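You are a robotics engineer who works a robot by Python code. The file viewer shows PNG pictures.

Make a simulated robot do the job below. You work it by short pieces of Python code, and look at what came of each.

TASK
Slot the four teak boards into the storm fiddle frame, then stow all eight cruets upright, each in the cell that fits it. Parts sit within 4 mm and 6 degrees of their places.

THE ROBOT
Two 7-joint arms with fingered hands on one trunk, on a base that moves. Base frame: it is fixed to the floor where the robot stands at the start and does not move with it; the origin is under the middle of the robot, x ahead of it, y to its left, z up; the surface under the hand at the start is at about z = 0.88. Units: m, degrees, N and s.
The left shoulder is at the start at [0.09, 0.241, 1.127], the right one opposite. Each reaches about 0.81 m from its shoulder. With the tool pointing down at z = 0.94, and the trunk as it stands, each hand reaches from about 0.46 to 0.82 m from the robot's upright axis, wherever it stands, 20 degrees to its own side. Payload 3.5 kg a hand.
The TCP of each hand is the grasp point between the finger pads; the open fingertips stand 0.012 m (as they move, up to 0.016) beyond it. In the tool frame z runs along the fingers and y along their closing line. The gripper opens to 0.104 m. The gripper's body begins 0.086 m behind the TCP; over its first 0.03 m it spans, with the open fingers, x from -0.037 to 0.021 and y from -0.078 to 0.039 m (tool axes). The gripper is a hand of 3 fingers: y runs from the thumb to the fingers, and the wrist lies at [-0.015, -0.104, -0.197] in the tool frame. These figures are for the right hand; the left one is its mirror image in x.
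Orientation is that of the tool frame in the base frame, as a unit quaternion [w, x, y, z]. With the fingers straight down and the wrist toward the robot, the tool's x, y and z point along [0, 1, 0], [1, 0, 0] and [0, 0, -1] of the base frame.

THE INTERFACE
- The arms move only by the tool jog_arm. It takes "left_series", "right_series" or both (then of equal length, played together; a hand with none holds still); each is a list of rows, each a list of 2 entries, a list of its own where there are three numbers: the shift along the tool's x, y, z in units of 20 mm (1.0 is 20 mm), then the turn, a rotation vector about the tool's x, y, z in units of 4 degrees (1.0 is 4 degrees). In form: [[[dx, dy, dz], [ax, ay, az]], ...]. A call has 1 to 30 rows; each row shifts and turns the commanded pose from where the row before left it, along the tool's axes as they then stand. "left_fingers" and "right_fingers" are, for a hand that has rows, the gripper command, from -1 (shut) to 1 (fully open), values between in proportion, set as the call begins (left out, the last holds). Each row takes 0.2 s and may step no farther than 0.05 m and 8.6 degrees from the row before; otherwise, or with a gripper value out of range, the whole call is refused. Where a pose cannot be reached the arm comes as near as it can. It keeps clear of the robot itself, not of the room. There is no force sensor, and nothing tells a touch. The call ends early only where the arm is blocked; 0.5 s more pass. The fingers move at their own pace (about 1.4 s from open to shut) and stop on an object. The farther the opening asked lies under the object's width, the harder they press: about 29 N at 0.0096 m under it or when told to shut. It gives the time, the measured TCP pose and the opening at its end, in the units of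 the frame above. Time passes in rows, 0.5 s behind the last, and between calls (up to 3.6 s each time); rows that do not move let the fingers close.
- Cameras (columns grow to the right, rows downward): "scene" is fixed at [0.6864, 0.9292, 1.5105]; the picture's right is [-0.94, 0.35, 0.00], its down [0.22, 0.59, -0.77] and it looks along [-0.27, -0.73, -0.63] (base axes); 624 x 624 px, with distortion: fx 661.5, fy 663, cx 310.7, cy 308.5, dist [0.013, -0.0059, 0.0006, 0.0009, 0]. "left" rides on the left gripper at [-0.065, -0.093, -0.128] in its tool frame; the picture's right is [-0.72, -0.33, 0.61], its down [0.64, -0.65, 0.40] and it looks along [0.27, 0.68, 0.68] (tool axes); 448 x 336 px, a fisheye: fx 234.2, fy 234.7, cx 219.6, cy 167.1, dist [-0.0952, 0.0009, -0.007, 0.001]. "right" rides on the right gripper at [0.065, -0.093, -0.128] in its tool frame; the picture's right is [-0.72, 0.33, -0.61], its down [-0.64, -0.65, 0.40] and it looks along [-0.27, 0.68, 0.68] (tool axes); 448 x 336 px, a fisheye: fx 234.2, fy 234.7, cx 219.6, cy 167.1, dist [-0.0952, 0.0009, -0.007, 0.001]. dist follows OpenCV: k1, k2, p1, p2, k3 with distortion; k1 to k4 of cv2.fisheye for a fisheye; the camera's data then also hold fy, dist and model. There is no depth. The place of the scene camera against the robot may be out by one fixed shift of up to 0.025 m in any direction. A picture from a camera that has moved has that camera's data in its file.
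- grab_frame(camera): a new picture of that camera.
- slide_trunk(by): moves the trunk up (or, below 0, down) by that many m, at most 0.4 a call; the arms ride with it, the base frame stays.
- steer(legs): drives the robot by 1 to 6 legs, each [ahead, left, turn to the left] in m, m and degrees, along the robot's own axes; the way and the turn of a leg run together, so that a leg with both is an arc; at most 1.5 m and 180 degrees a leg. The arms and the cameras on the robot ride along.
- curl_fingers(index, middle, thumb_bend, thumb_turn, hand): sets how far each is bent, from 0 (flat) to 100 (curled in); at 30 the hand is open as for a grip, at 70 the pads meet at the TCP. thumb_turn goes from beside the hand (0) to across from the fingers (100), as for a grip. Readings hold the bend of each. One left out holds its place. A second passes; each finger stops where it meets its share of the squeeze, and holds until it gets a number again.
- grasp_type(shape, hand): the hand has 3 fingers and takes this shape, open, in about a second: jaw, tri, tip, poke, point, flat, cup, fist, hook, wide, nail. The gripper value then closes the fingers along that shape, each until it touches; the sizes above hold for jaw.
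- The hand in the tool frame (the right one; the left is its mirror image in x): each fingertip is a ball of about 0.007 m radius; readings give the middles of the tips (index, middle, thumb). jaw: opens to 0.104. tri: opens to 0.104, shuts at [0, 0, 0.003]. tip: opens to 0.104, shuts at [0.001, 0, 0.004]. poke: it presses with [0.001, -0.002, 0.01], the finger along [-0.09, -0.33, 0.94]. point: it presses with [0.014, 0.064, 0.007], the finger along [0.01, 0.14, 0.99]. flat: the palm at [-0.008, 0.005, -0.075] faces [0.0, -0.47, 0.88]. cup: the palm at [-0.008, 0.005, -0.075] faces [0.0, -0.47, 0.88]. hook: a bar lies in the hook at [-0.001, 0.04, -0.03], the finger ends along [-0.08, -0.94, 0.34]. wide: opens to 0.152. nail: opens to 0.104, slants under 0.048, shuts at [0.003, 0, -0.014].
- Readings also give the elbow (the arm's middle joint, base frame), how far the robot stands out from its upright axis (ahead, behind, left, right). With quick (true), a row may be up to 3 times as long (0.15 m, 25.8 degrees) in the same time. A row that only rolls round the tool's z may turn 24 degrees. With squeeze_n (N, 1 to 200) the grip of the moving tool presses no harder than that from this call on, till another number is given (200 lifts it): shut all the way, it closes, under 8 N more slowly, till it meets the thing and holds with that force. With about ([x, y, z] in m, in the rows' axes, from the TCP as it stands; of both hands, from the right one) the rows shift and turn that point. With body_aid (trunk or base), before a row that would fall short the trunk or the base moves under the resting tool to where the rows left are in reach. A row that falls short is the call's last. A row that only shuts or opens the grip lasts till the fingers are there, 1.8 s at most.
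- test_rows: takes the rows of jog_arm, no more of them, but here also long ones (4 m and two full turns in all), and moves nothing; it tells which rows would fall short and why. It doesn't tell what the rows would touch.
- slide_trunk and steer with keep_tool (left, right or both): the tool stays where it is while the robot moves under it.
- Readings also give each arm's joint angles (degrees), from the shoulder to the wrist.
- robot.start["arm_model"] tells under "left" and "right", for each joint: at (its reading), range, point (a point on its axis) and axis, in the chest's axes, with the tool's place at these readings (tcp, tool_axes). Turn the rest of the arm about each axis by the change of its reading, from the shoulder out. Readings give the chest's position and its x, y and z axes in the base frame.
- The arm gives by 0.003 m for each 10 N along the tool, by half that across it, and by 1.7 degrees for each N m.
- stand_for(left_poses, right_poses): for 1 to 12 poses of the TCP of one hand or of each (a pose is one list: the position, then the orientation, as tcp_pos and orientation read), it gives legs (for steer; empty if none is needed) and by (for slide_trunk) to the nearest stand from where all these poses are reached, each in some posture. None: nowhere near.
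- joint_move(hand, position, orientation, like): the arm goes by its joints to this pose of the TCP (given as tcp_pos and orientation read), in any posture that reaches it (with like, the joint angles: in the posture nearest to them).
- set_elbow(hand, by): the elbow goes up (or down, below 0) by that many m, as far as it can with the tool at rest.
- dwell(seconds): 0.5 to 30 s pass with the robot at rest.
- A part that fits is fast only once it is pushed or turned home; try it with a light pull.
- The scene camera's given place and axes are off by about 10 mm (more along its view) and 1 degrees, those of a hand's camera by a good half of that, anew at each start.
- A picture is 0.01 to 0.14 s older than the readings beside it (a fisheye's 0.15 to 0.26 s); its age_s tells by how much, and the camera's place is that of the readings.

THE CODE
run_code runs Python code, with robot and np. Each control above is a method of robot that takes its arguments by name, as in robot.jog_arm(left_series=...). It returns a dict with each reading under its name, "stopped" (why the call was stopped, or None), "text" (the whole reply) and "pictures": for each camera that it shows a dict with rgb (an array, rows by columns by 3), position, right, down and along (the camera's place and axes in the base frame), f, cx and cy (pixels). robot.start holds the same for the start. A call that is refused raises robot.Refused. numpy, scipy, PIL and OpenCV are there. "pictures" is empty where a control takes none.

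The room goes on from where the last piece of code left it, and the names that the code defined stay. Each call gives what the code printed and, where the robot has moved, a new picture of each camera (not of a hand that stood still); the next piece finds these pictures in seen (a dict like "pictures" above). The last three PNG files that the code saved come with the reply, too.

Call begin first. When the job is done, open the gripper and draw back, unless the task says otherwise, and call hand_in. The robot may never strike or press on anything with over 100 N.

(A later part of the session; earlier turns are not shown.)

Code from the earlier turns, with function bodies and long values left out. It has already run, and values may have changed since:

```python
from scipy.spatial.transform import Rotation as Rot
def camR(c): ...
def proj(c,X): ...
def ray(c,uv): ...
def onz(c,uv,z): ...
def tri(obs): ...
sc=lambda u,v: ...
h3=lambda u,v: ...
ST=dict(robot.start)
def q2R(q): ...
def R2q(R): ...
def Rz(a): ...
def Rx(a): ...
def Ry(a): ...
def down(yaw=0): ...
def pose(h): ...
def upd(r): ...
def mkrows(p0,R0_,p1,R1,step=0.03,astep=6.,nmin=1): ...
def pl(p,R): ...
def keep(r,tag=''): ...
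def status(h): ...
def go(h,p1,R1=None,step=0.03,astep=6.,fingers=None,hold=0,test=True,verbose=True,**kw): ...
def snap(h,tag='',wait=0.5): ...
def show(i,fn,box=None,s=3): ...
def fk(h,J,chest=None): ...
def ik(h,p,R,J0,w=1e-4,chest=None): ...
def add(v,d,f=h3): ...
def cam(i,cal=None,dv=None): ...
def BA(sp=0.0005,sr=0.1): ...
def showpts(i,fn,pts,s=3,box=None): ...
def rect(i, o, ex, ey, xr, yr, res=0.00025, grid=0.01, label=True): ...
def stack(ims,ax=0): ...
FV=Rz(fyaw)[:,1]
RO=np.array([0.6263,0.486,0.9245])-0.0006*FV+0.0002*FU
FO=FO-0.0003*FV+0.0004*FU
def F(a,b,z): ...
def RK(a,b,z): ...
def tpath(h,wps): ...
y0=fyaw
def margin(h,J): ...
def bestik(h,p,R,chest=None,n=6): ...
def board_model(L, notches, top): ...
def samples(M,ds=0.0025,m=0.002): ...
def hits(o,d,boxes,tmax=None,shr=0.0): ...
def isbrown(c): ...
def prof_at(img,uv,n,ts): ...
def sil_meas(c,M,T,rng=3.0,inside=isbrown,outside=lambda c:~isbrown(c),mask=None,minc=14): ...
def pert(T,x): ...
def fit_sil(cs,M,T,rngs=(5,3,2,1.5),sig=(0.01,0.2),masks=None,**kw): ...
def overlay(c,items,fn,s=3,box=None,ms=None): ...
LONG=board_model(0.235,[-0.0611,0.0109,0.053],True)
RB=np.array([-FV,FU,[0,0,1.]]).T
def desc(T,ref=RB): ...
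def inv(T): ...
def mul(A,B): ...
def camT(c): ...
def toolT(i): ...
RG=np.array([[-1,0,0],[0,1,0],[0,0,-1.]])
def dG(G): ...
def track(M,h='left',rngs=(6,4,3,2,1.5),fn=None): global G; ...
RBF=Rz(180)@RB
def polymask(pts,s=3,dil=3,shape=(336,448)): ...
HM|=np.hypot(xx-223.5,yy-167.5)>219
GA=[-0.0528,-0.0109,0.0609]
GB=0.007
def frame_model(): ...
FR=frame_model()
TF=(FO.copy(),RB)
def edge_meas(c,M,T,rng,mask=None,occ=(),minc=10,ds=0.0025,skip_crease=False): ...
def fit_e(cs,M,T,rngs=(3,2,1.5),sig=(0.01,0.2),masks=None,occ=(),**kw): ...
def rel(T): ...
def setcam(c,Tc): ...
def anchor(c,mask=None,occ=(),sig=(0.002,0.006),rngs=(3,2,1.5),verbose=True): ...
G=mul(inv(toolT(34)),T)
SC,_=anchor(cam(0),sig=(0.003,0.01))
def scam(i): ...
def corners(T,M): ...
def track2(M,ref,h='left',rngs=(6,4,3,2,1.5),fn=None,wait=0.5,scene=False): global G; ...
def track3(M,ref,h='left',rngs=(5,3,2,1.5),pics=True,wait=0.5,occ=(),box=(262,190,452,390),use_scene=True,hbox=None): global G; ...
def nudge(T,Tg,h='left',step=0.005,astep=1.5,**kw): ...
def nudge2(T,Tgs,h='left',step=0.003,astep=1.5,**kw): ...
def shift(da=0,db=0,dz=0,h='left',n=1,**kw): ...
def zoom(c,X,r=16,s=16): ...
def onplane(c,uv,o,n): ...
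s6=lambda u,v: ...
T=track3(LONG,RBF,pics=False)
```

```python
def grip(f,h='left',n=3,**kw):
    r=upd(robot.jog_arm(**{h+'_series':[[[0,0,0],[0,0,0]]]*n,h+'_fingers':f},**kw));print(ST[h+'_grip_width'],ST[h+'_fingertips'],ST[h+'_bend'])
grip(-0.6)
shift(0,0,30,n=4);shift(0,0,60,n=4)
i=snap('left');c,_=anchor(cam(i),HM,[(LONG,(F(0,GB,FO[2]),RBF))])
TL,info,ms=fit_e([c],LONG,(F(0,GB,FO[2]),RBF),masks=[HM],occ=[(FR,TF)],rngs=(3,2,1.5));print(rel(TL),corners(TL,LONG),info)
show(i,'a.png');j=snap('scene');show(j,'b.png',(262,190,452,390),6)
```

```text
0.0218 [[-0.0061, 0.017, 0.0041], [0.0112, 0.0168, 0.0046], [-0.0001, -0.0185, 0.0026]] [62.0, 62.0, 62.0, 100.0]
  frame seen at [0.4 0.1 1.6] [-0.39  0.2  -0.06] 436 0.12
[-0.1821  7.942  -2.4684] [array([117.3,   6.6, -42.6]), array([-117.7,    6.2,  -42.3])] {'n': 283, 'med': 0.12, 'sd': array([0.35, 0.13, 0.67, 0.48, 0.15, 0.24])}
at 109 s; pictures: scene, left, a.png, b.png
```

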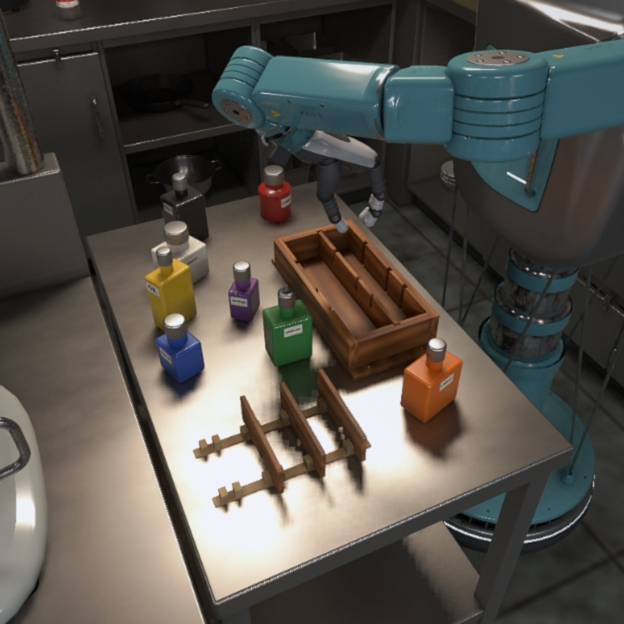

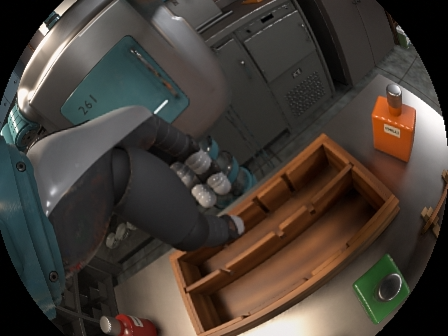

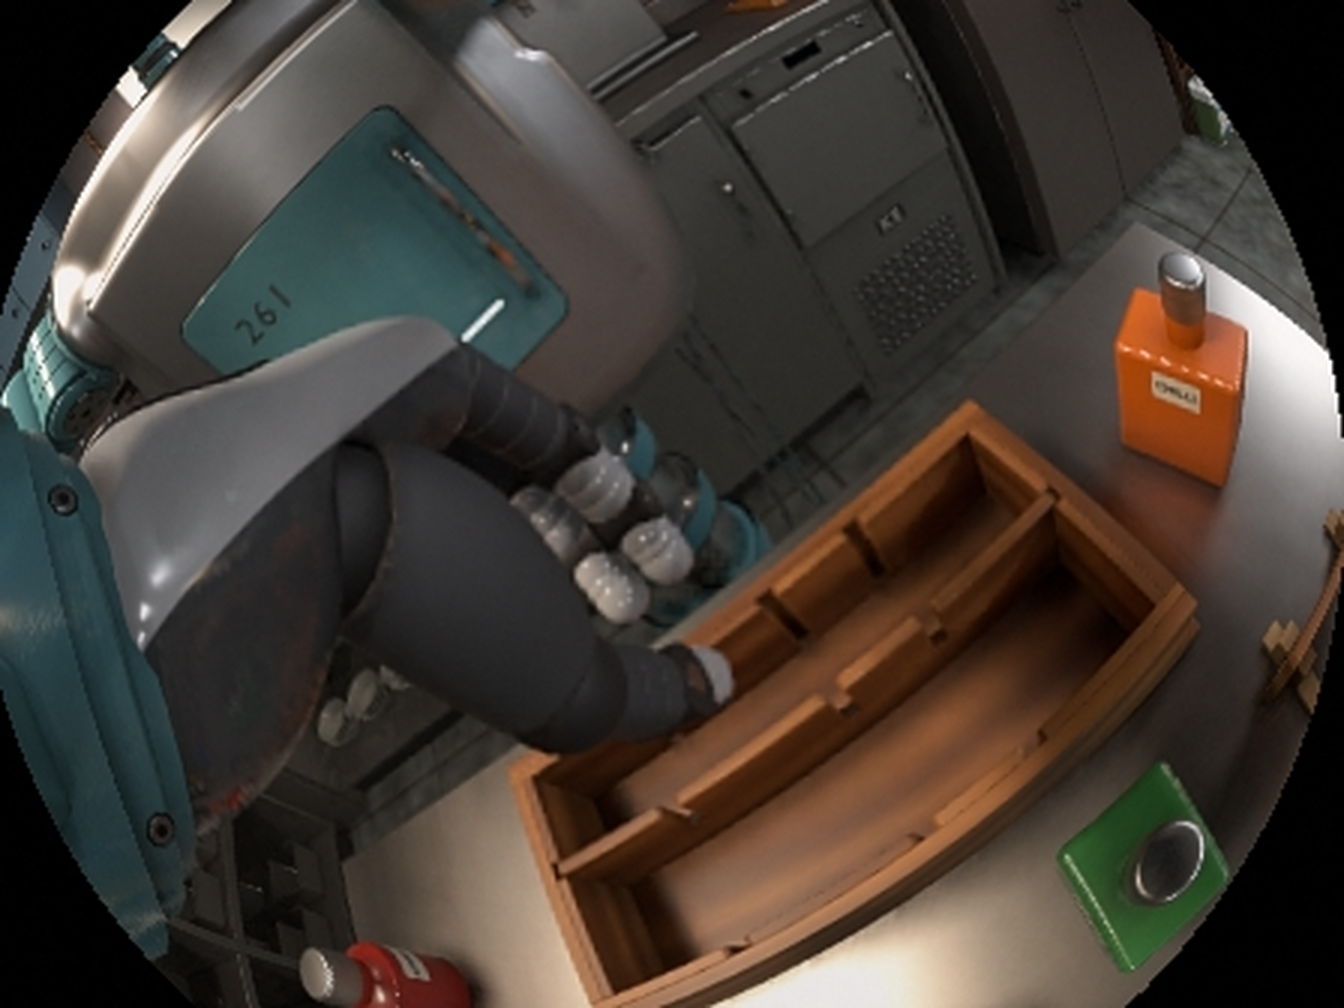

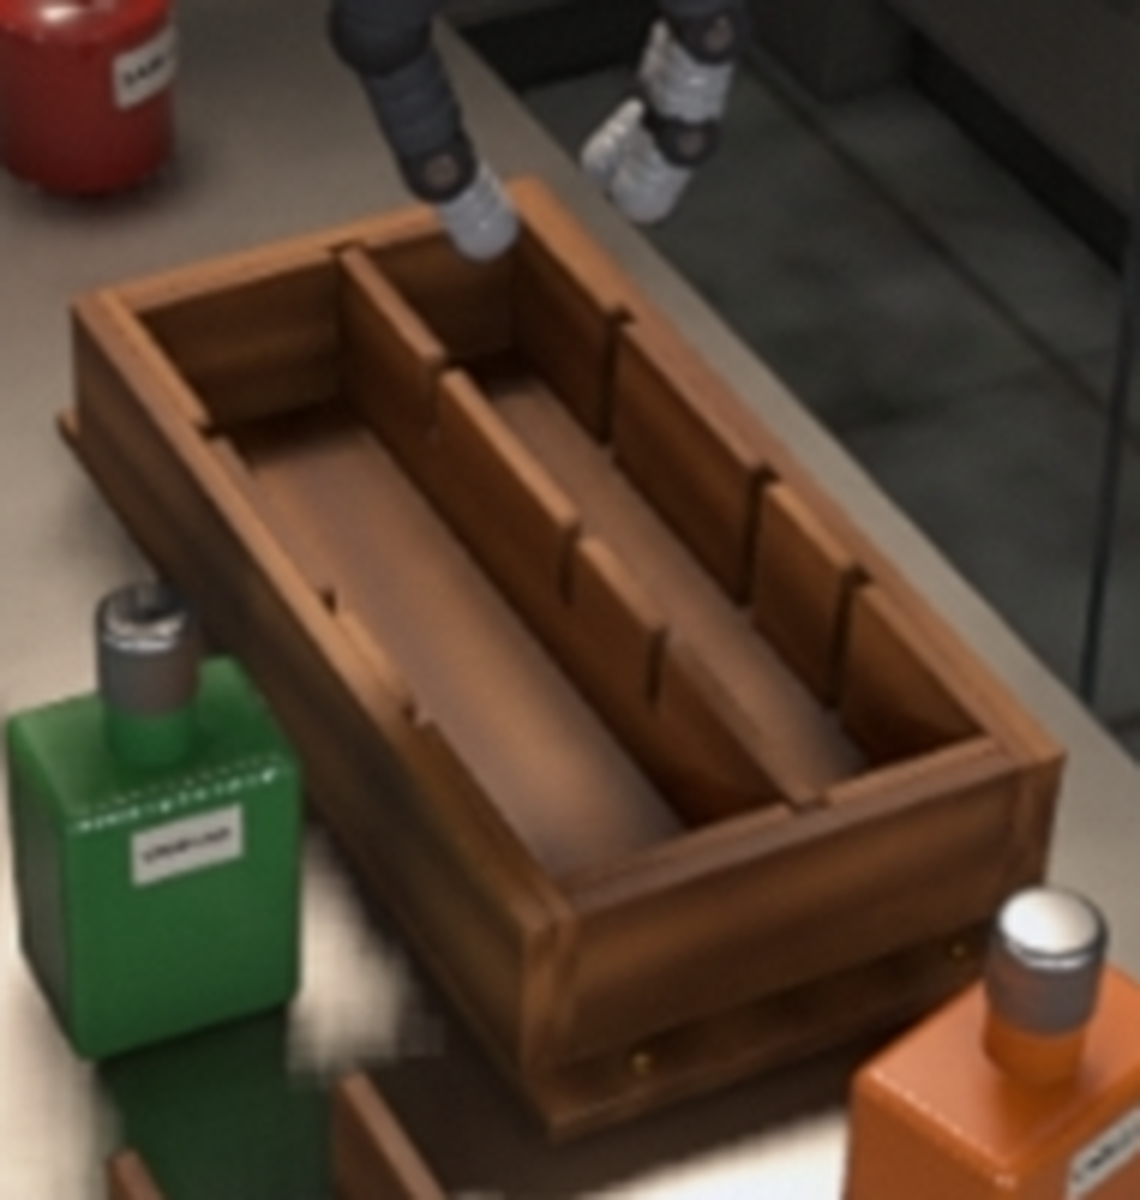

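```python
TL=(F(0,GB,FO[2]-0.0022),RBF)
go('left',F(0,0,1.07),down(y0-180),fingers=-0.4)
go('left',F(0,0,1.08),down(y0-90),astep=7)
go('left',[0.44,0.40,1.08],down(y0),astep=7)
go('left',RK(0.002,0.05,1.05),down(y0))
go('left',RK(0.002,0.05,0.965),down(y0))
SA=board_model(0.115,[-0.007],False);SB=board_model(0.115,[0.007],False)
i=snap('left')
for M,b in((SA,.05),(SB,.1),(SA,.15)):
    T,info,ms=fit_e([cam(i)],M,(RK(0,b,RO[2]),RB),masks=[HM],rngs=(4,3,2,1.5));print(((T[0]-RK(0,b,RO[2]))*1000).round(1),desc(T),info)
    if b==.05: T1=T
overlay(cam(i),[(SA,T1,(0,255,255))],'a.png')
```

```text
left p=[0.3763 0.271  1.0704] rv=[  -0.1    0.1 -176.3] w=0.0312 J=[103.4, 16.8, -94.6, 71.1, 129.9, -108.7, -116.7] el=[0.2979, 0.4716, 1.2616] err mm [1.2 2.8 0.4] deg [ 0.1  0.1 -0.1]
left p=[0.3755 0.2659 1.0785] rv=[ -0.1  -0.1 -85.8] w=0.0312 J=[114.5, 44.6, -104.5, 108.4, 120.3, -51.5, -31.3] el=[0.2242, 0.6031, 1.2952] err mm [ 0.4 -2.3 -1.5] deg [-0.1 -0.   0.4]
left p=[0.4386 0.3996 1.08  ] rv=[ 0.2 -0.2  3.9] w=0.0312 J=[133.5, 51.0, -125.0, 121.2, 69.5, -63.0, 78.7] el=[0.1804, 0.6309, 1.341] err mm [-1.4 -0.4  0. ] deg [ 0.2 -0.2  0.1]
left p=[0.5789 0.4797 1.0505] rv=[-0.2  0.1  3.6] w=0.0312 J=[116.9, 44.5, -119.7, 80.6, 81.0, -49.3, 46.2] el=[0.2217, 0.6043, 1.2988] err mm [ 2.1 -0.4  0.5] deg [-0.2  0.1 -0.2]
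left p=[0.5749 0.4802 0.9645] rv=[-0.2  0.   3.6] w=0.0312 J=[108.4, 43.7, -122.8, 80.2, 72.0, -40.7, 54.4] el=[0.2331, 0.6013, 1.26] err mm [-1.9  0.1 -0.5] deg [-0.2 -0.  -0.2]
[-0.4  0.8 -0.9] p=[0.5762 0.4829 0.9236] rot(about a,u,z)=[-1.64  0.13 -0.24] {'n': 139, 'med': 0.13, 'sd': array([0.32, 0.13, 0.54, 0.39, 0.2 , 0.22])}
[-0.4  0.7 -2.4] p=[0.5263 0.4795 0.9221] rot(about a,u,z)=[-0.95  1.18  0.17] {'n': 178, 'med': 0.15, 'sd': array([0.19, 0.2 , 0.65, 0.49, 0.2 , 0.14])}
[ -1.6   3.1 -11.9] p=[0.4753 0.4785 0.9126] rot(about a,u,z)=[ 0.03 -1.79 -0.1 ] {'n': 155, 'med': 0.1, 'sd': array([0.06, 0.3 , 2.41, 0.63, 0.13, 0.06])}
at 119 s; pictures: scene, left, a.png
```

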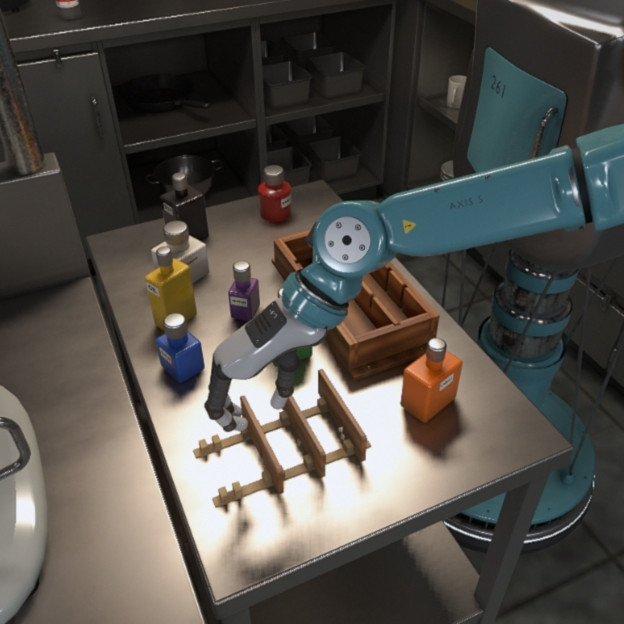

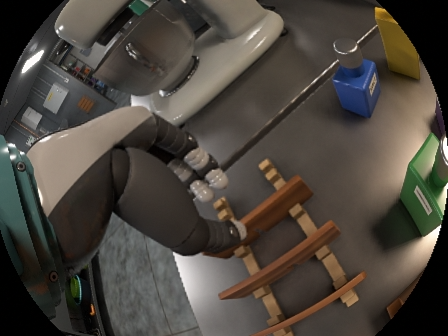

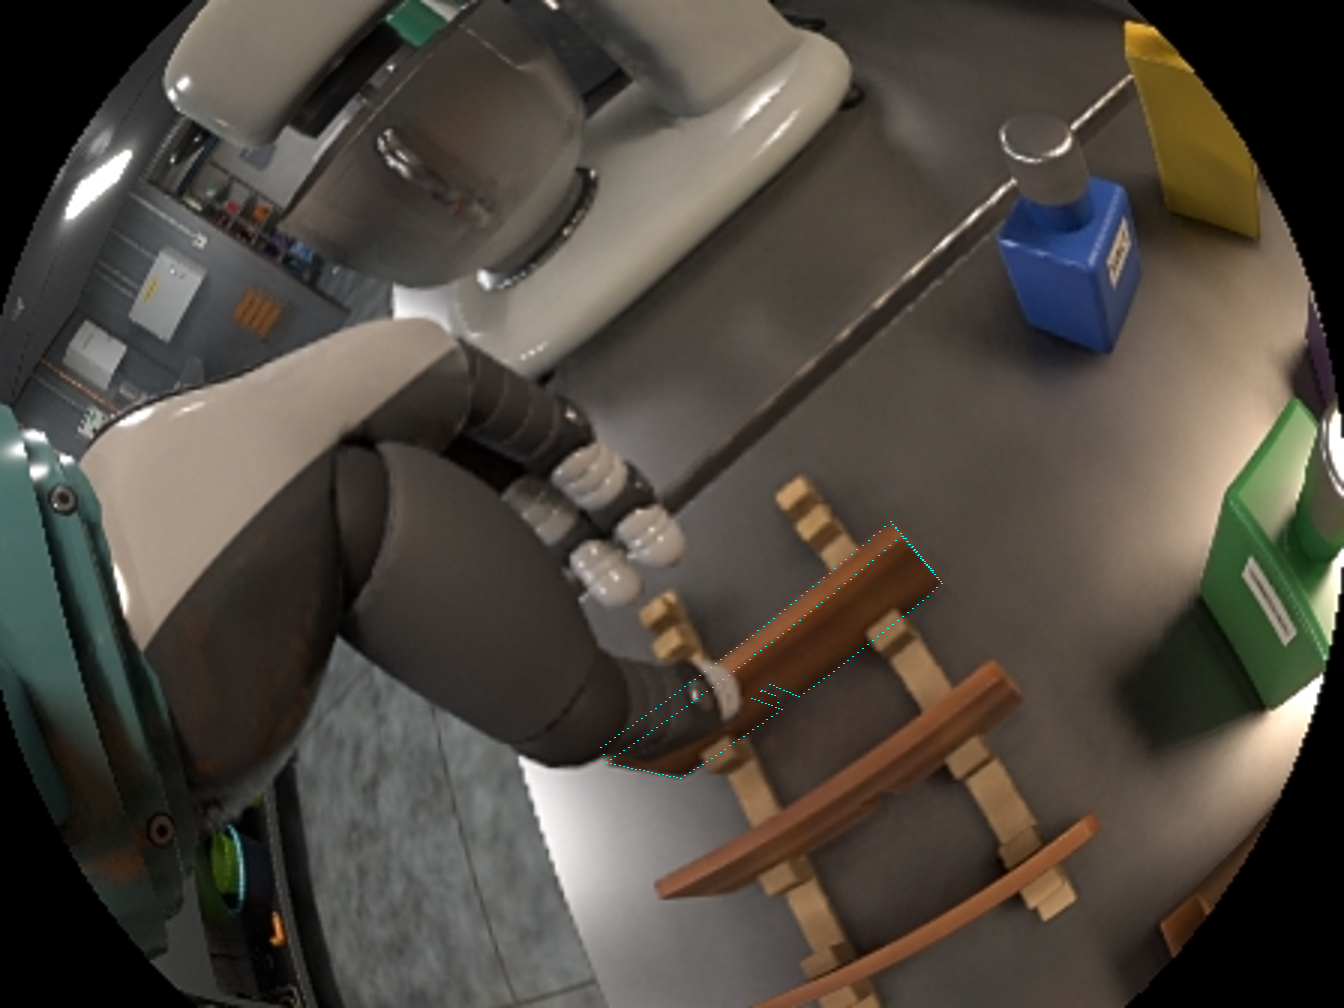

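```python
def pick_board(M,b,sq=6,a=0.002):
    global G
    go('left',RK(a,b-0.0005,0.935),down(y0),step=0.012)
    go('left',RK(a,b-0.0005,0.9185),down(y0),step=0.008)
    grip(-1,n=5,squeeze_n=sq)
    upd(robot.dwell(seconds=1.0))
    i=snap('left');Tt=toolT(i)
    T,info,ms=fit_e([cam(i)],M,(RK(0,b,RO[2]),RB),masks=[HM],rngs=(4,3,2,1.5));G=mul(inv(Tt),T);print(dG(G),info,ST['left_fingertips'])
    shift(0,0,24,n=4)
def track1(M,fn=None,rngs=(8,5,3,2,1.5),wait=0.5):
    global G
    i=snap('left',wait=wait);Tt=toolT(i);T=mul(Tt,G)
    T,info,ms=fit_sil([cam(i)],M,T,rngs=rngs[:-1],masks=[HM])
    T,info,ms=fit_e([cam(i)],M,T,masks=[HM],rngs=(2,1.5));G=mul(inv(Tt),T);print(i,dG(G),info['n'],info['med'],ST['left_fingertips'])
    if fn: overlay(cam(i),[(M,T,(0,255,255))],fn)
    return T
pick_board(SA,0.05)
for k in range(3): T=track1(SA,'a.png',wait=1.0)
```

```text
left p=[0.5787 0.4805 0.9337] rv=[ 0.3 -0.2  3.7] w=0.0312 J=[101.9, 42.9, -119.3, 77.4, 67.0, -39.5, 55.9] el=[0.2406, 0.5972, 1.2414] err mm [ 1.4  0.4 -1.3] deg [ 0.3 -0.2 -0.1]
left p=[0.5756 0.4792 0.9185] rv=[-0.1  0.2  3.7] w=0.0312 J=[99.9, 42.4, -119.2, 76.7, 65.6, -38.5, 57.4] el=[0.2396, 0.5963, 1.2309] err mm [-1.7 -0.9  0. ] deg [-0.1  0.2 -0.1]
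0.0033 [[-0.0047, 0.0074, 0.0038], [0.0108, 0.0069, 0.0039], [-0.0003, -0.0106, 0.0033]] [70.0, 70.0, 68.0, 100.0]
in hand p=[ 3.9 -1.3 -5.1] rot=[ 0.95 -0.57  0.14] {'n': 100, 'med': 0.18, 'sd': array([0.39, 0.1 , 0.51, 0.29, 0.23, 0.23])} [[-0.0047, 0.0074, 0.0038], [0.0099, 0.0057, 0.0048], [-0.0003, -0.0106, 0.0033]]
64 in hand p=[ 3.9 -0.7 -4.6] rot=[-0.82 -0.23  2.58] 114 0.14 [[-0.0047, 0.0074, 0.0038], [0.0099, 0.0057, 0.0048], [-0.0003, -0.0106, 0.0033]]
65 in hand p=[ 4.  -0.7 -4.6] rot=[-0.85 -0.21  2.59] 113 0.13 [[-0.0047, 0.0074, 0.0038], [0.0099, 0.0057, 0.0048], [-0.0003, -0.0106, 0.0033]]
66 in hand p=[ 3.9 -0.7 -4.6] rot=[-0.82 -0.23  2.59] 113 0.13 [[-0.0047, 0.0074, 0.0038], [0.0099, 0.0057, 0.0048], [-0.0003, -0.0106, 0.0033]]
at 129 s; pictures: scene, left, a.png
```

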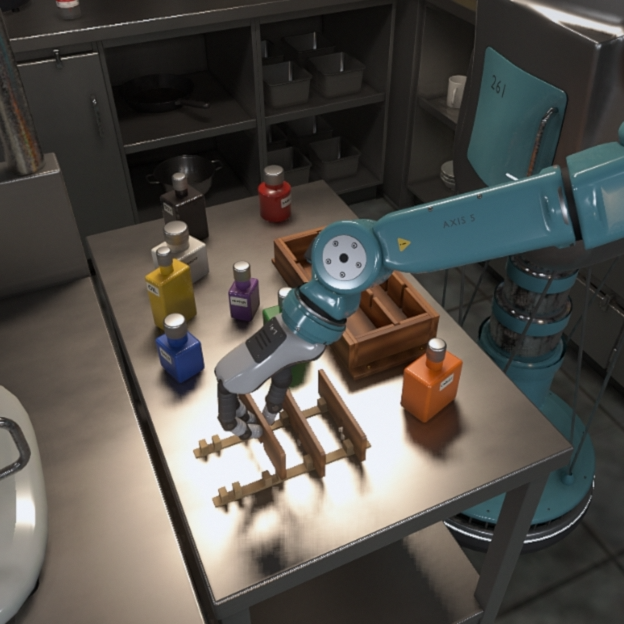

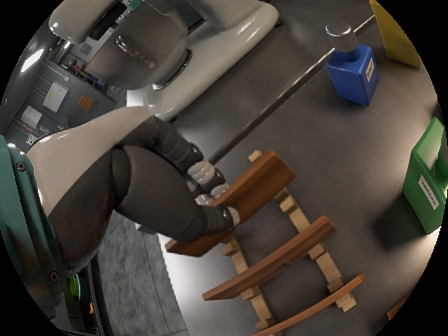

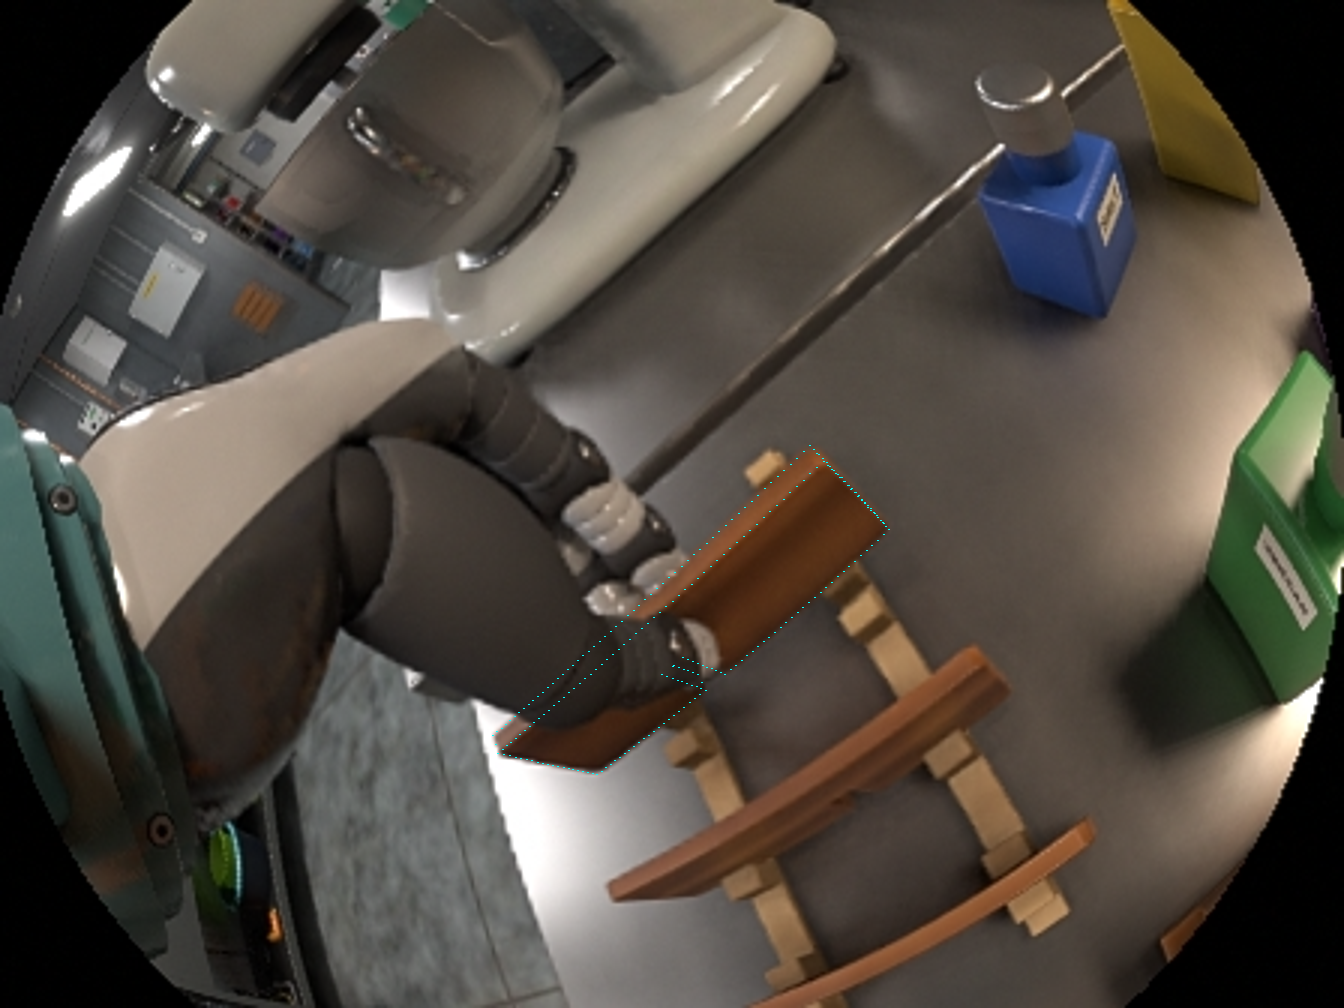

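```python
RP=Rz(90)@RB;RM=Rz(-90)@RB
p,R=pose('left')
go('left',[p[0],p[1],1.07],R,step=0.025)
go('left',[0.43,0.33,1.07],down(y0+45),step=0.025)
T=track1(SA)
Tt=mul((F(GA[2],0,1.05),RP),inv(G))
go('left',*Tt,step=0.02,astep=5)
Tt=mul((F(GA[2],0,FO[2]+0.058),RP),inv(G))
go('left',*Tt,step=0.015)
T=track3(SA,RP,occ=[(LONG,TL)],box=(240,170,430,370))
```

```text
left p=[0.575  0.4795 1.0704] rv=[0.1 0.2 4. ] w=0.003 J=[115.2, 45.7, -114.0, 80.6, 79.5, -53.9, 45.0] el=[0.2223, 0.6065, 1.298] err mm [-2.  -1.   0.4] deg [ 0.2  0.  -0. ]
left p=[0.4321 0.3307 1.0689] rv=[-0.1 -0.1 49. ] w=0.0025 J=[120.7, 25.4, -112.2, 109.3, 78.4, -95.9, 128.8] el=[0.2623, 0.5164, 1.3378] err mm [ 2.1  0.7 -1.1] deg [-0.  -0.1  0.2]
67 in hand p=[ 3.2 -4.5 -8.7] rot=[-0.31 -0.46  4.98] 119 0.15 [[-0.0063, 0.0066, 0.0041], [0.0112, 0.0051, 0.0039], [-0.0003, -0.0106, 0.0033]]
left p=[0.3806 0.2114 1.0417] rv=[ 0.4  0.4 88.7] w=0.0025 J=[112.5, -2.7, -108.0, 82.6, 102.5, -110.8, 168.2] el=[0.2885, 0.3679, 1.3036] err mm [-1.8 -0.5  0.4] deg [-0.3 -0.  -0.1]
left p=[0.3836 0.2118 0.9779] rv=[ 0.5  0.  88.7] w=0.0025 J=[97.3, -2.1, -102.7, 80.0, 87.5, -114.7, 169.5] el=[0.3017, 0.3705, 1.2311] err mm [ 1.2 -0.1 -0.2] deg [ 0.  -0.1 -0.1]
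68 in hand p=[ 3.3 -1.8 -5.7] rot=[-1.7  -0.15  5.51] 90 0.17 [[-0.0063, 0.0066, 0.0041], [0.0112, 0.0051, 0.0039], [-0.0003, -0.0106, 0.0033]]
    hand top [57.7 -2.6 54.3] rot [-0.19 -1.88  0.69] corners [59.7 55.1 14.5] [ 58.3 -59.9  14.1]
    both top [58.2 -2.5 54.9] rot [ 0.15 -1.56  0.38] corners [59.7 54.8 14.8] [ 58.9 -60.1  15. ]
at 138 s; pictures: scene, left, a.png, b.png
```

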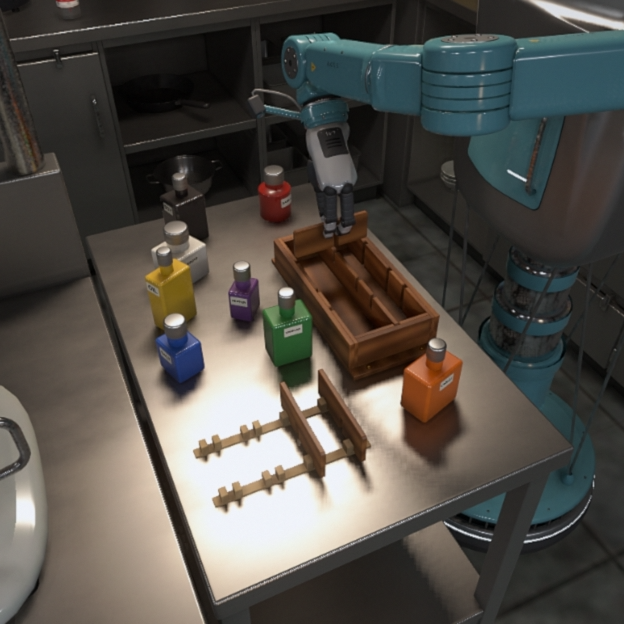

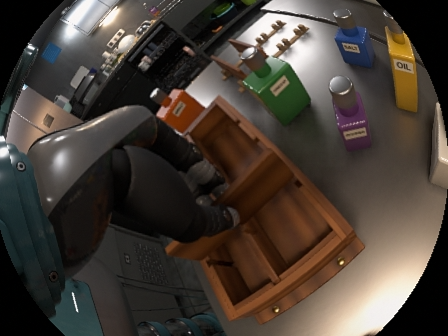

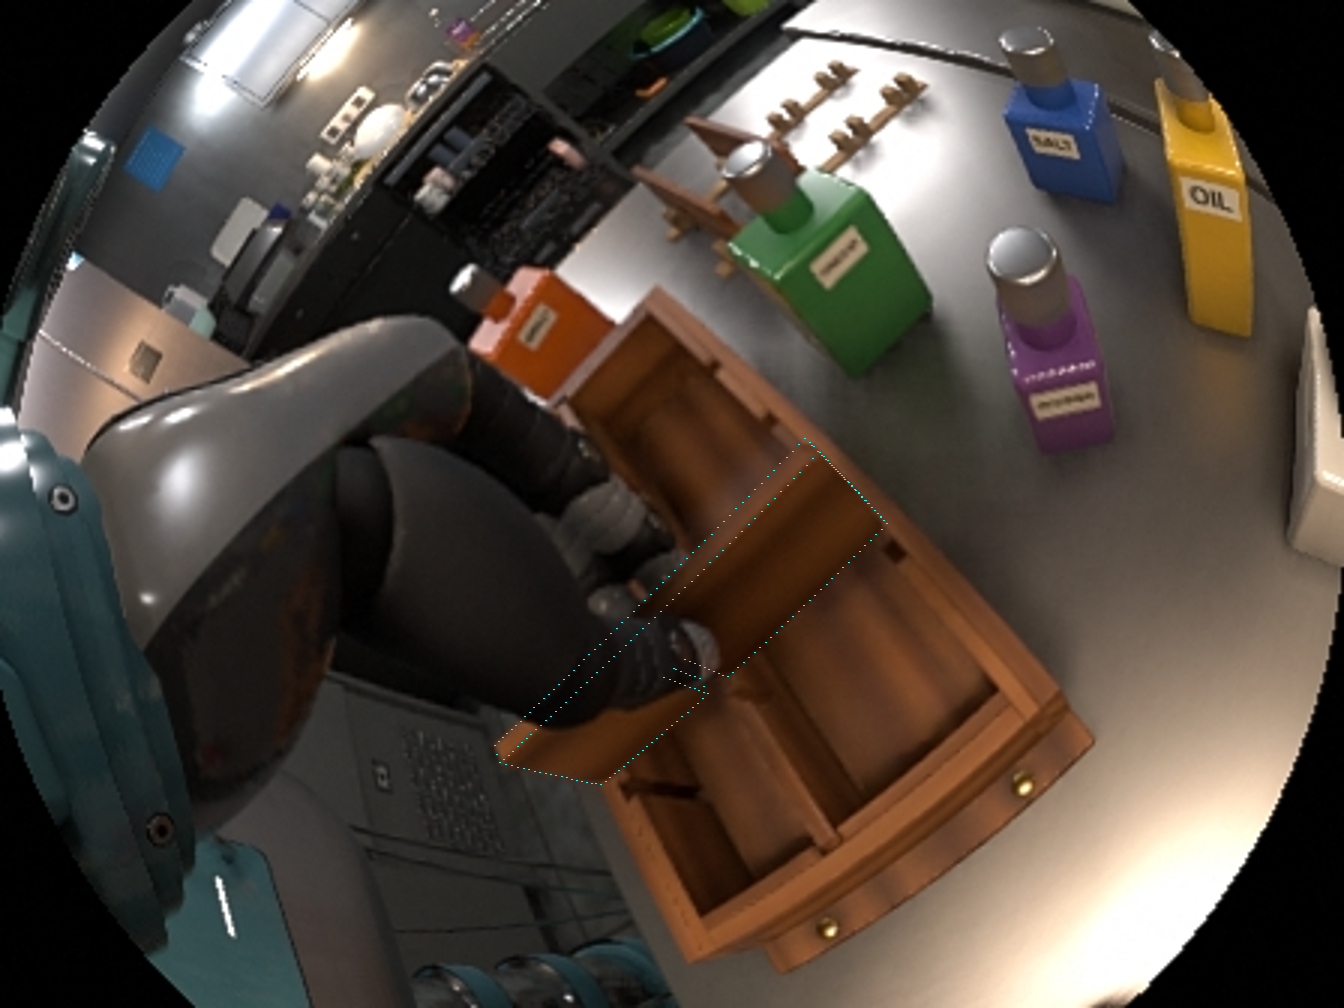

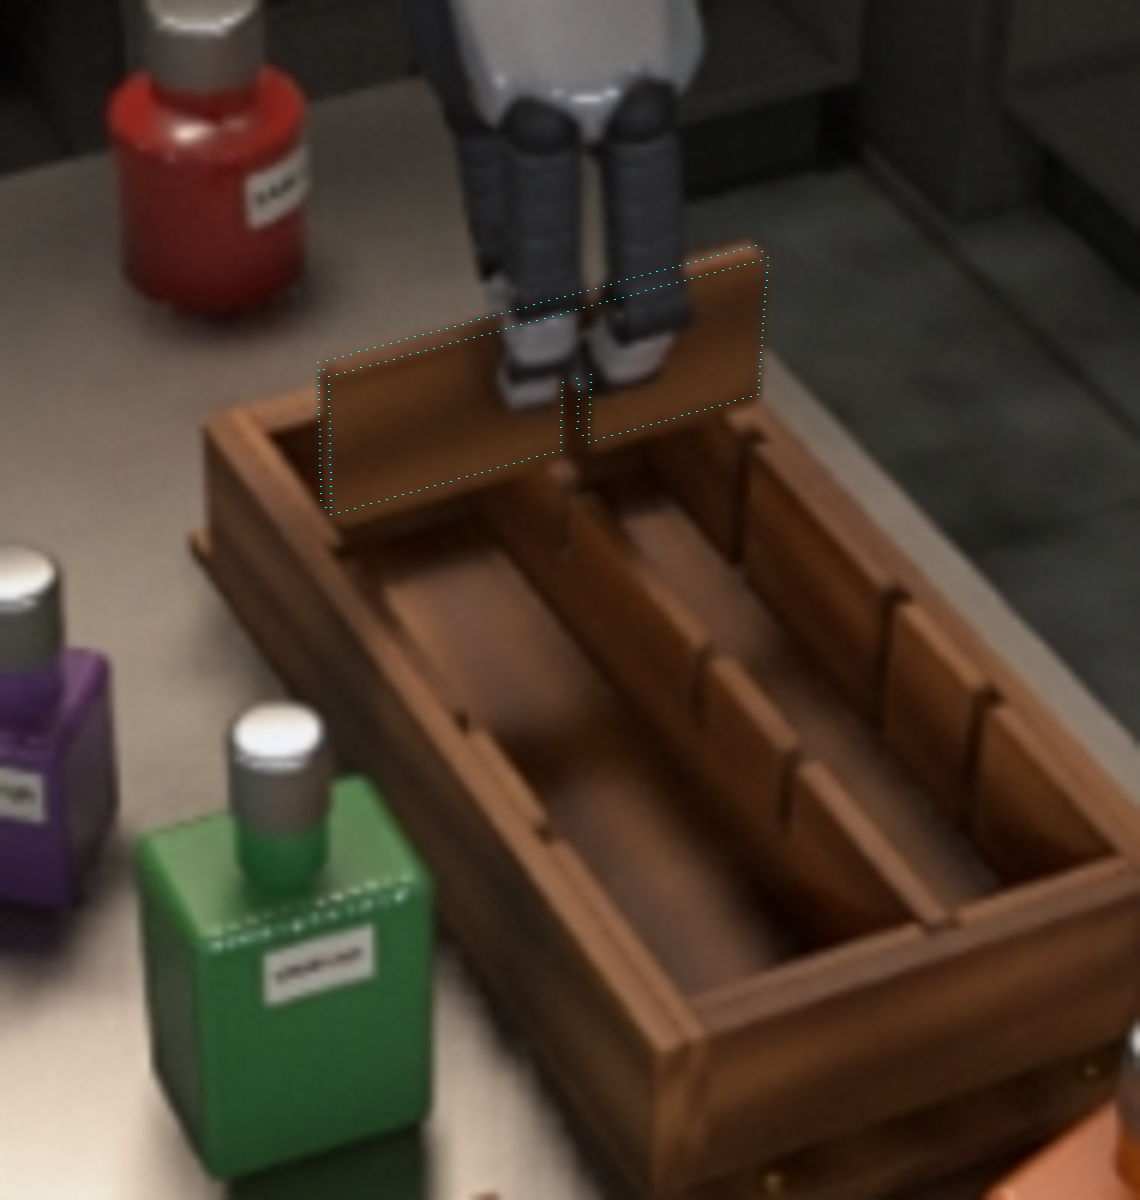

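```python
r=upd(robot.set_elbow(hand='left',by=0.04));print(r['stopped'],status('left'))
kw=dict(occ=[(LONG,TL)],box=(240,170,430,370))
T=track3(SA,RP,pics=False,**kw)
nudge(T,(F(GA[2],0,FO[2]+0.044),RP))
T=track3(SA,RP,**kw);print(status('left'))
```

```text
None left p=[0.3836 0.2116 0.9781] rv=[ 0.5  0.  88.6] w=0.0024 J=[106.8, -4.8, -113.4, 80.6, 98.8, -105.2, 169.2] el=[0.297, 0.3602, 1.2683]
70 in hand p=[ 3.4 -1.8 -5.7] rot=[-1.83 -0.3   5.47] 87 0.16 [[-0.0063, 0.0066, 0.0041], [0.0108, 0.0046, 0.0032], [-0.0003, -0.0106, 0.0033]]
    hand top [58.  -2.6 54.7] rot [ 0.05 -1.9   0.57] corners [59.9 54.9 14.7] [ 58.7 -60.1  14.7]
    both top [58.2 -2.5 55. ] rot [ 0.31 -1.72  0.34] corners [59.8 54.7 14.7] [ 59.1 -60.3  15.3]
72 in hand p=[ 3.5 -1.9 -5.5] rot=[-1.39 -0.31  5.58] 82 0.17 [[-0.0063, 0.0066, 0.0041], [0.0108, 0.0046, 0.0032], [-0.0003, -0.0106, 0.0033]]
    hand top [60.8  1.7 43.3] rot [-0.07  0.23  0.29] corners [60.9 59.3  3.4] [ 60.3 -55.7   3.2]
    both top [60.7  1.7 43.2] rot [-0.31  0.31  0.49] corners [61.  59.4  3.5] [ 60.  -55.6   2.9]
left p=[0.3784 0.209  0.9666] rv=[ 2.3 -0.5 88.7] w=0.0024 J=[101.7, -5.2, -110.0, 78.6, 94.2, -109.7, 169.5] el=[0.2973, 0.3561, 1.2427]
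at 141 s; pictures: scene, left, a.png, b.png
```

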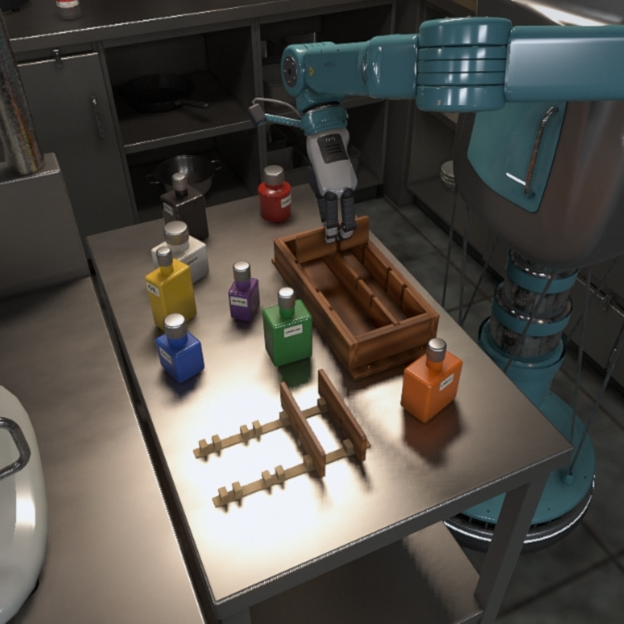

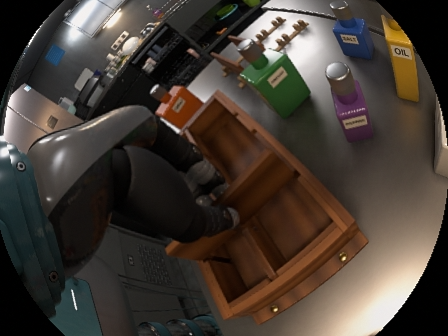

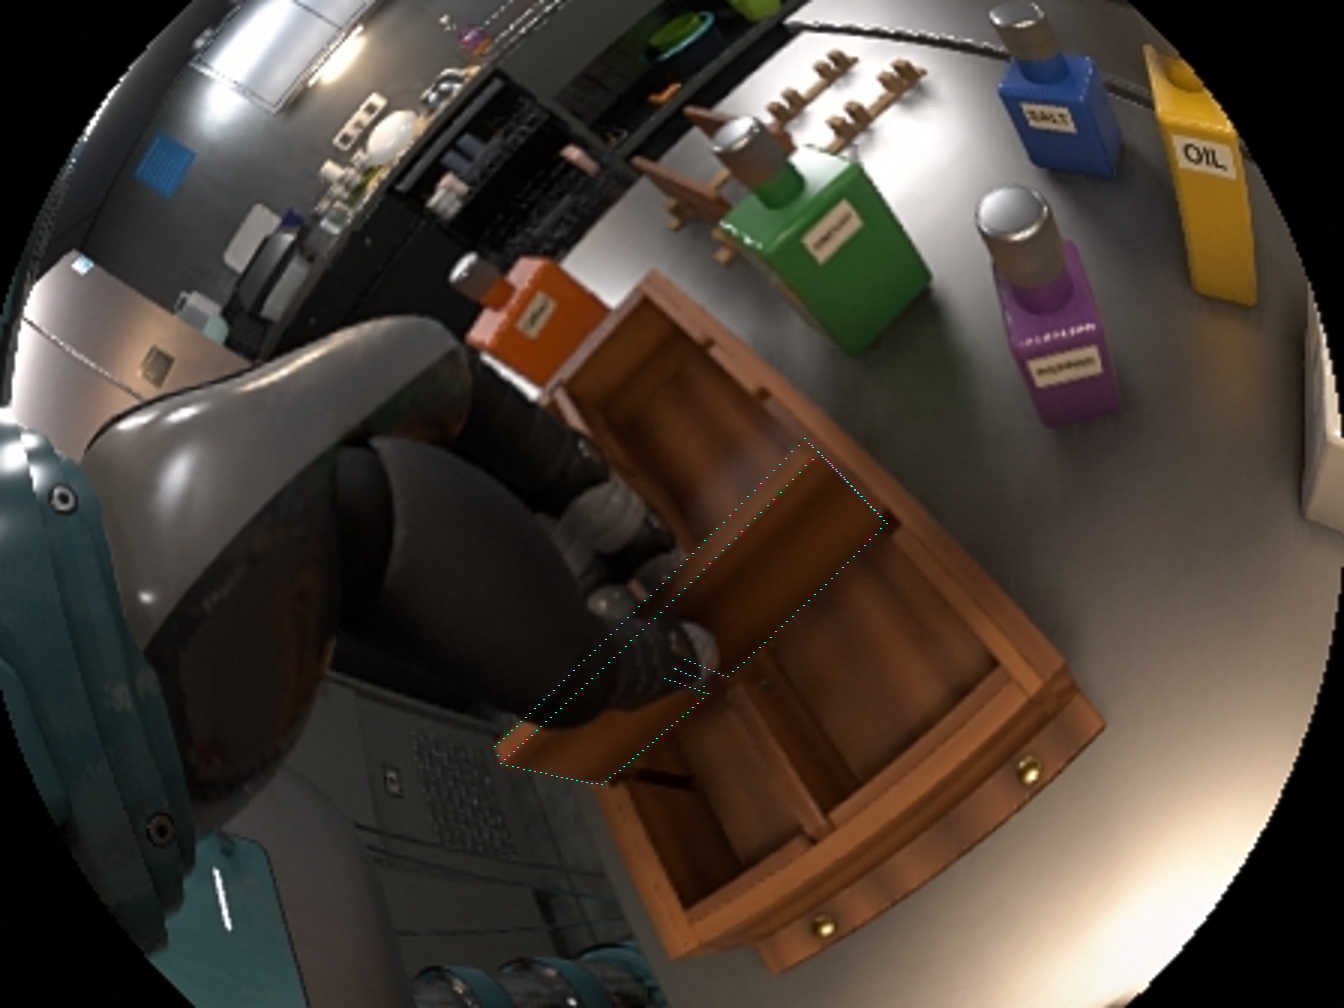

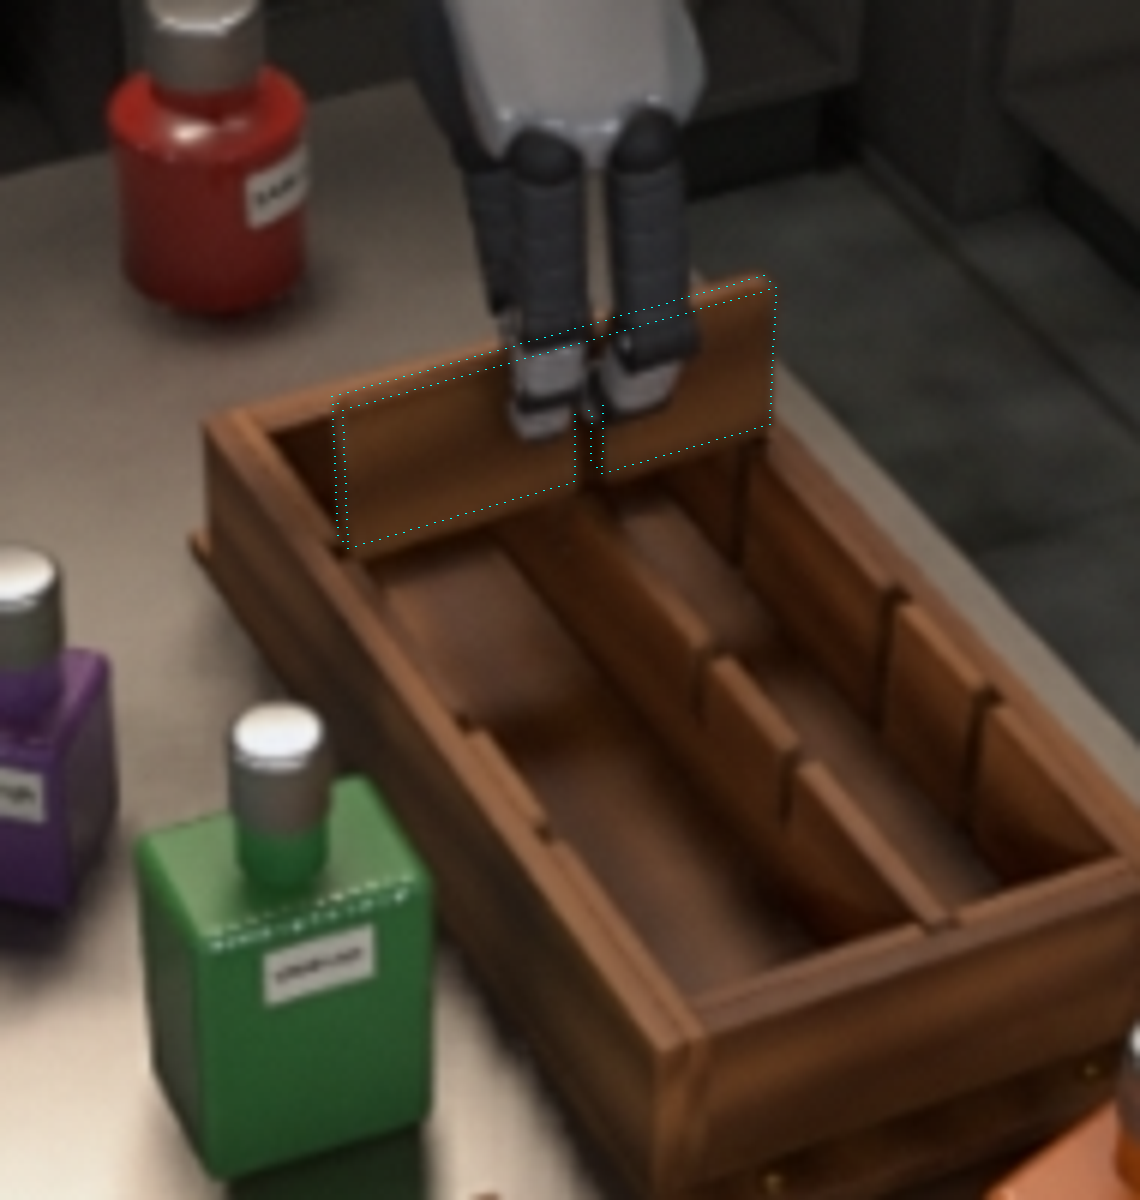

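```python
def align(M,ref,a,b,z,tol=0.5,n=4,gain=0.85,**kw):
    Tg=(F(a,b,FO[2]+z),ref)
    for k in range(n):
        T=track3(M,ref,pics=False,**kw)
        e=np.array(corners(T,M))-np.array(corners(Tg,M))
        if np.abs(e[:,:2]).max()<tol: return T,True
        if k==n-1: return T,False
        d=np.r_[Tg[0]-T[0],Rot.from_matrix(Tg[1]@T[1].T).as_rotvec()]
        nudge(T,pert(T,d*gain))
T,ok=align(SA,RP,GA[2],0,0.043,**kw)
if ok:
    shift(0,0,-8,n=4);T=track3(SA,RP,**kw)
```

```text
74 in hand p=[ 3.5 -2.  -5.7] rot=[-1.42 -0.32  5.6 ] 84 0.17 [[-0.0063, 0.0066, 0.0041], [0.0108, 0.0046, 0.0032], [-0.0003, -0.0106, 0.0033]]
    hand top [60.5  1.7 43.1] rot [-0.16 -0.02  0.51] corners [61.  59.4  3.3] [ 60.  -55.6   3. ]
    both top [60.7  1.7 43.3] rot [-0.3   0.27  0.5 ] corners [61.  59.4  3.6] [ 60.  -55.6   3. ]
76 in hand p=[ 3.2 -1.7 -5.6] rot=[-1.61 -0.26  5.58] 80 0.12 [[-0.0063, 0.0066, 0.0041], [0.0108, 0.0046, 0.0032], [-0.0003, -0.0106, 0.0033]]
    hand top [61.1 -0.8 43.9] rot [ 0.64 -0.06 -0.49] corners [60.7 56.2  3.3] [ 61.7 -58.8   4.5]
    both top [60.5 -0.9 43.2] rot [ 0.13 -0.11 -0.04] corners [60.6 56.5  3. ] [ 60.6 -58.5   3.3]
78 in hand p=[ 2.2 -3.2 -7.5] rot=[-1.3  -0.97  5.01] 91 0.14 [[-0.0063, 0.0066, 0.0041], [0.0108, 0.0046, 0.0032], [-0.0003, -0.0106, 0.0033]]
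    hand top [63.  -0.4 45.4] rot [ 1.16  0.31 -0.9 ] corners [61.9 56.3  4.2] [ 63.7 -58.7   6.5]
    both top [62.6 -0.5 44.9] rot [ 0.8   0.16 -0.6 ] corners [61.9 56.4  4.1] [ 63.1 -58.5   5.7]
80 in hand p=[ 1.  -3.7 -8.5] rot=[-2.62 -1.53  4.2 ] 91 0.13 [[-0.0063, 0.0066, 0.0041], [0.0105, 0.0051, 0.0033], [-0.0003, -0.0106, 0.0033]]
    hand top [61.8 -1.1 44.8] rot [ 0.53 -1.32 -1.09] corners [61.6 56.   4.3] [ 63.8 -58.9   5.4]
    both top [61.7 -1.1 44.7] rot [ 0.44 -1.36 -1.  ] corners [61.7 56.1  4.2] [ 63.7 -58.9   5.2]
at 145 s; pictures: scene
```

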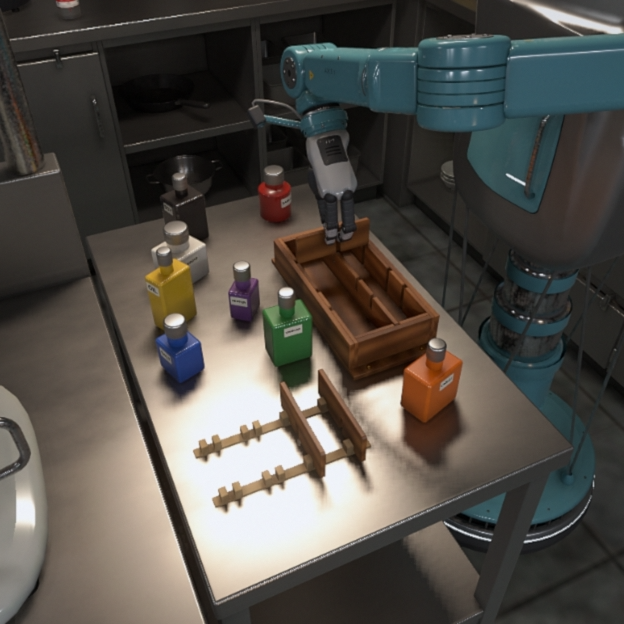

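```python
G0=(np.array([3.45,-1.85,-5.6])*1e-3,RG@Rot.from_rotvec(np.radians([-1.5,-0.3,5.55])).as_matrix())
bx=(150,130,320,275)
ims=[]
for v in (72,80):
    c=cam(v);ims.append(overlay(c,[(SA,mul(toolT(v),G0),(0,255,255))],None,4,bx))
ims2=[overlay(cam(80),[(SA,mul(toolT(80),G),(0,255,255))],None,4,bx),overlay(cam(80),[],None,4,bx)]
stack([stack(ims,1),stack(ims2,1)]).point(lambda x:min(255,int(255*(x/220)**0.8))).save('a.png')
overlay(scam(81),[(SA,T,(0,255,255))],'b.png',8,(280,190,390,290))
```

```text
at 145 s; pictures: a.png, b.png
```

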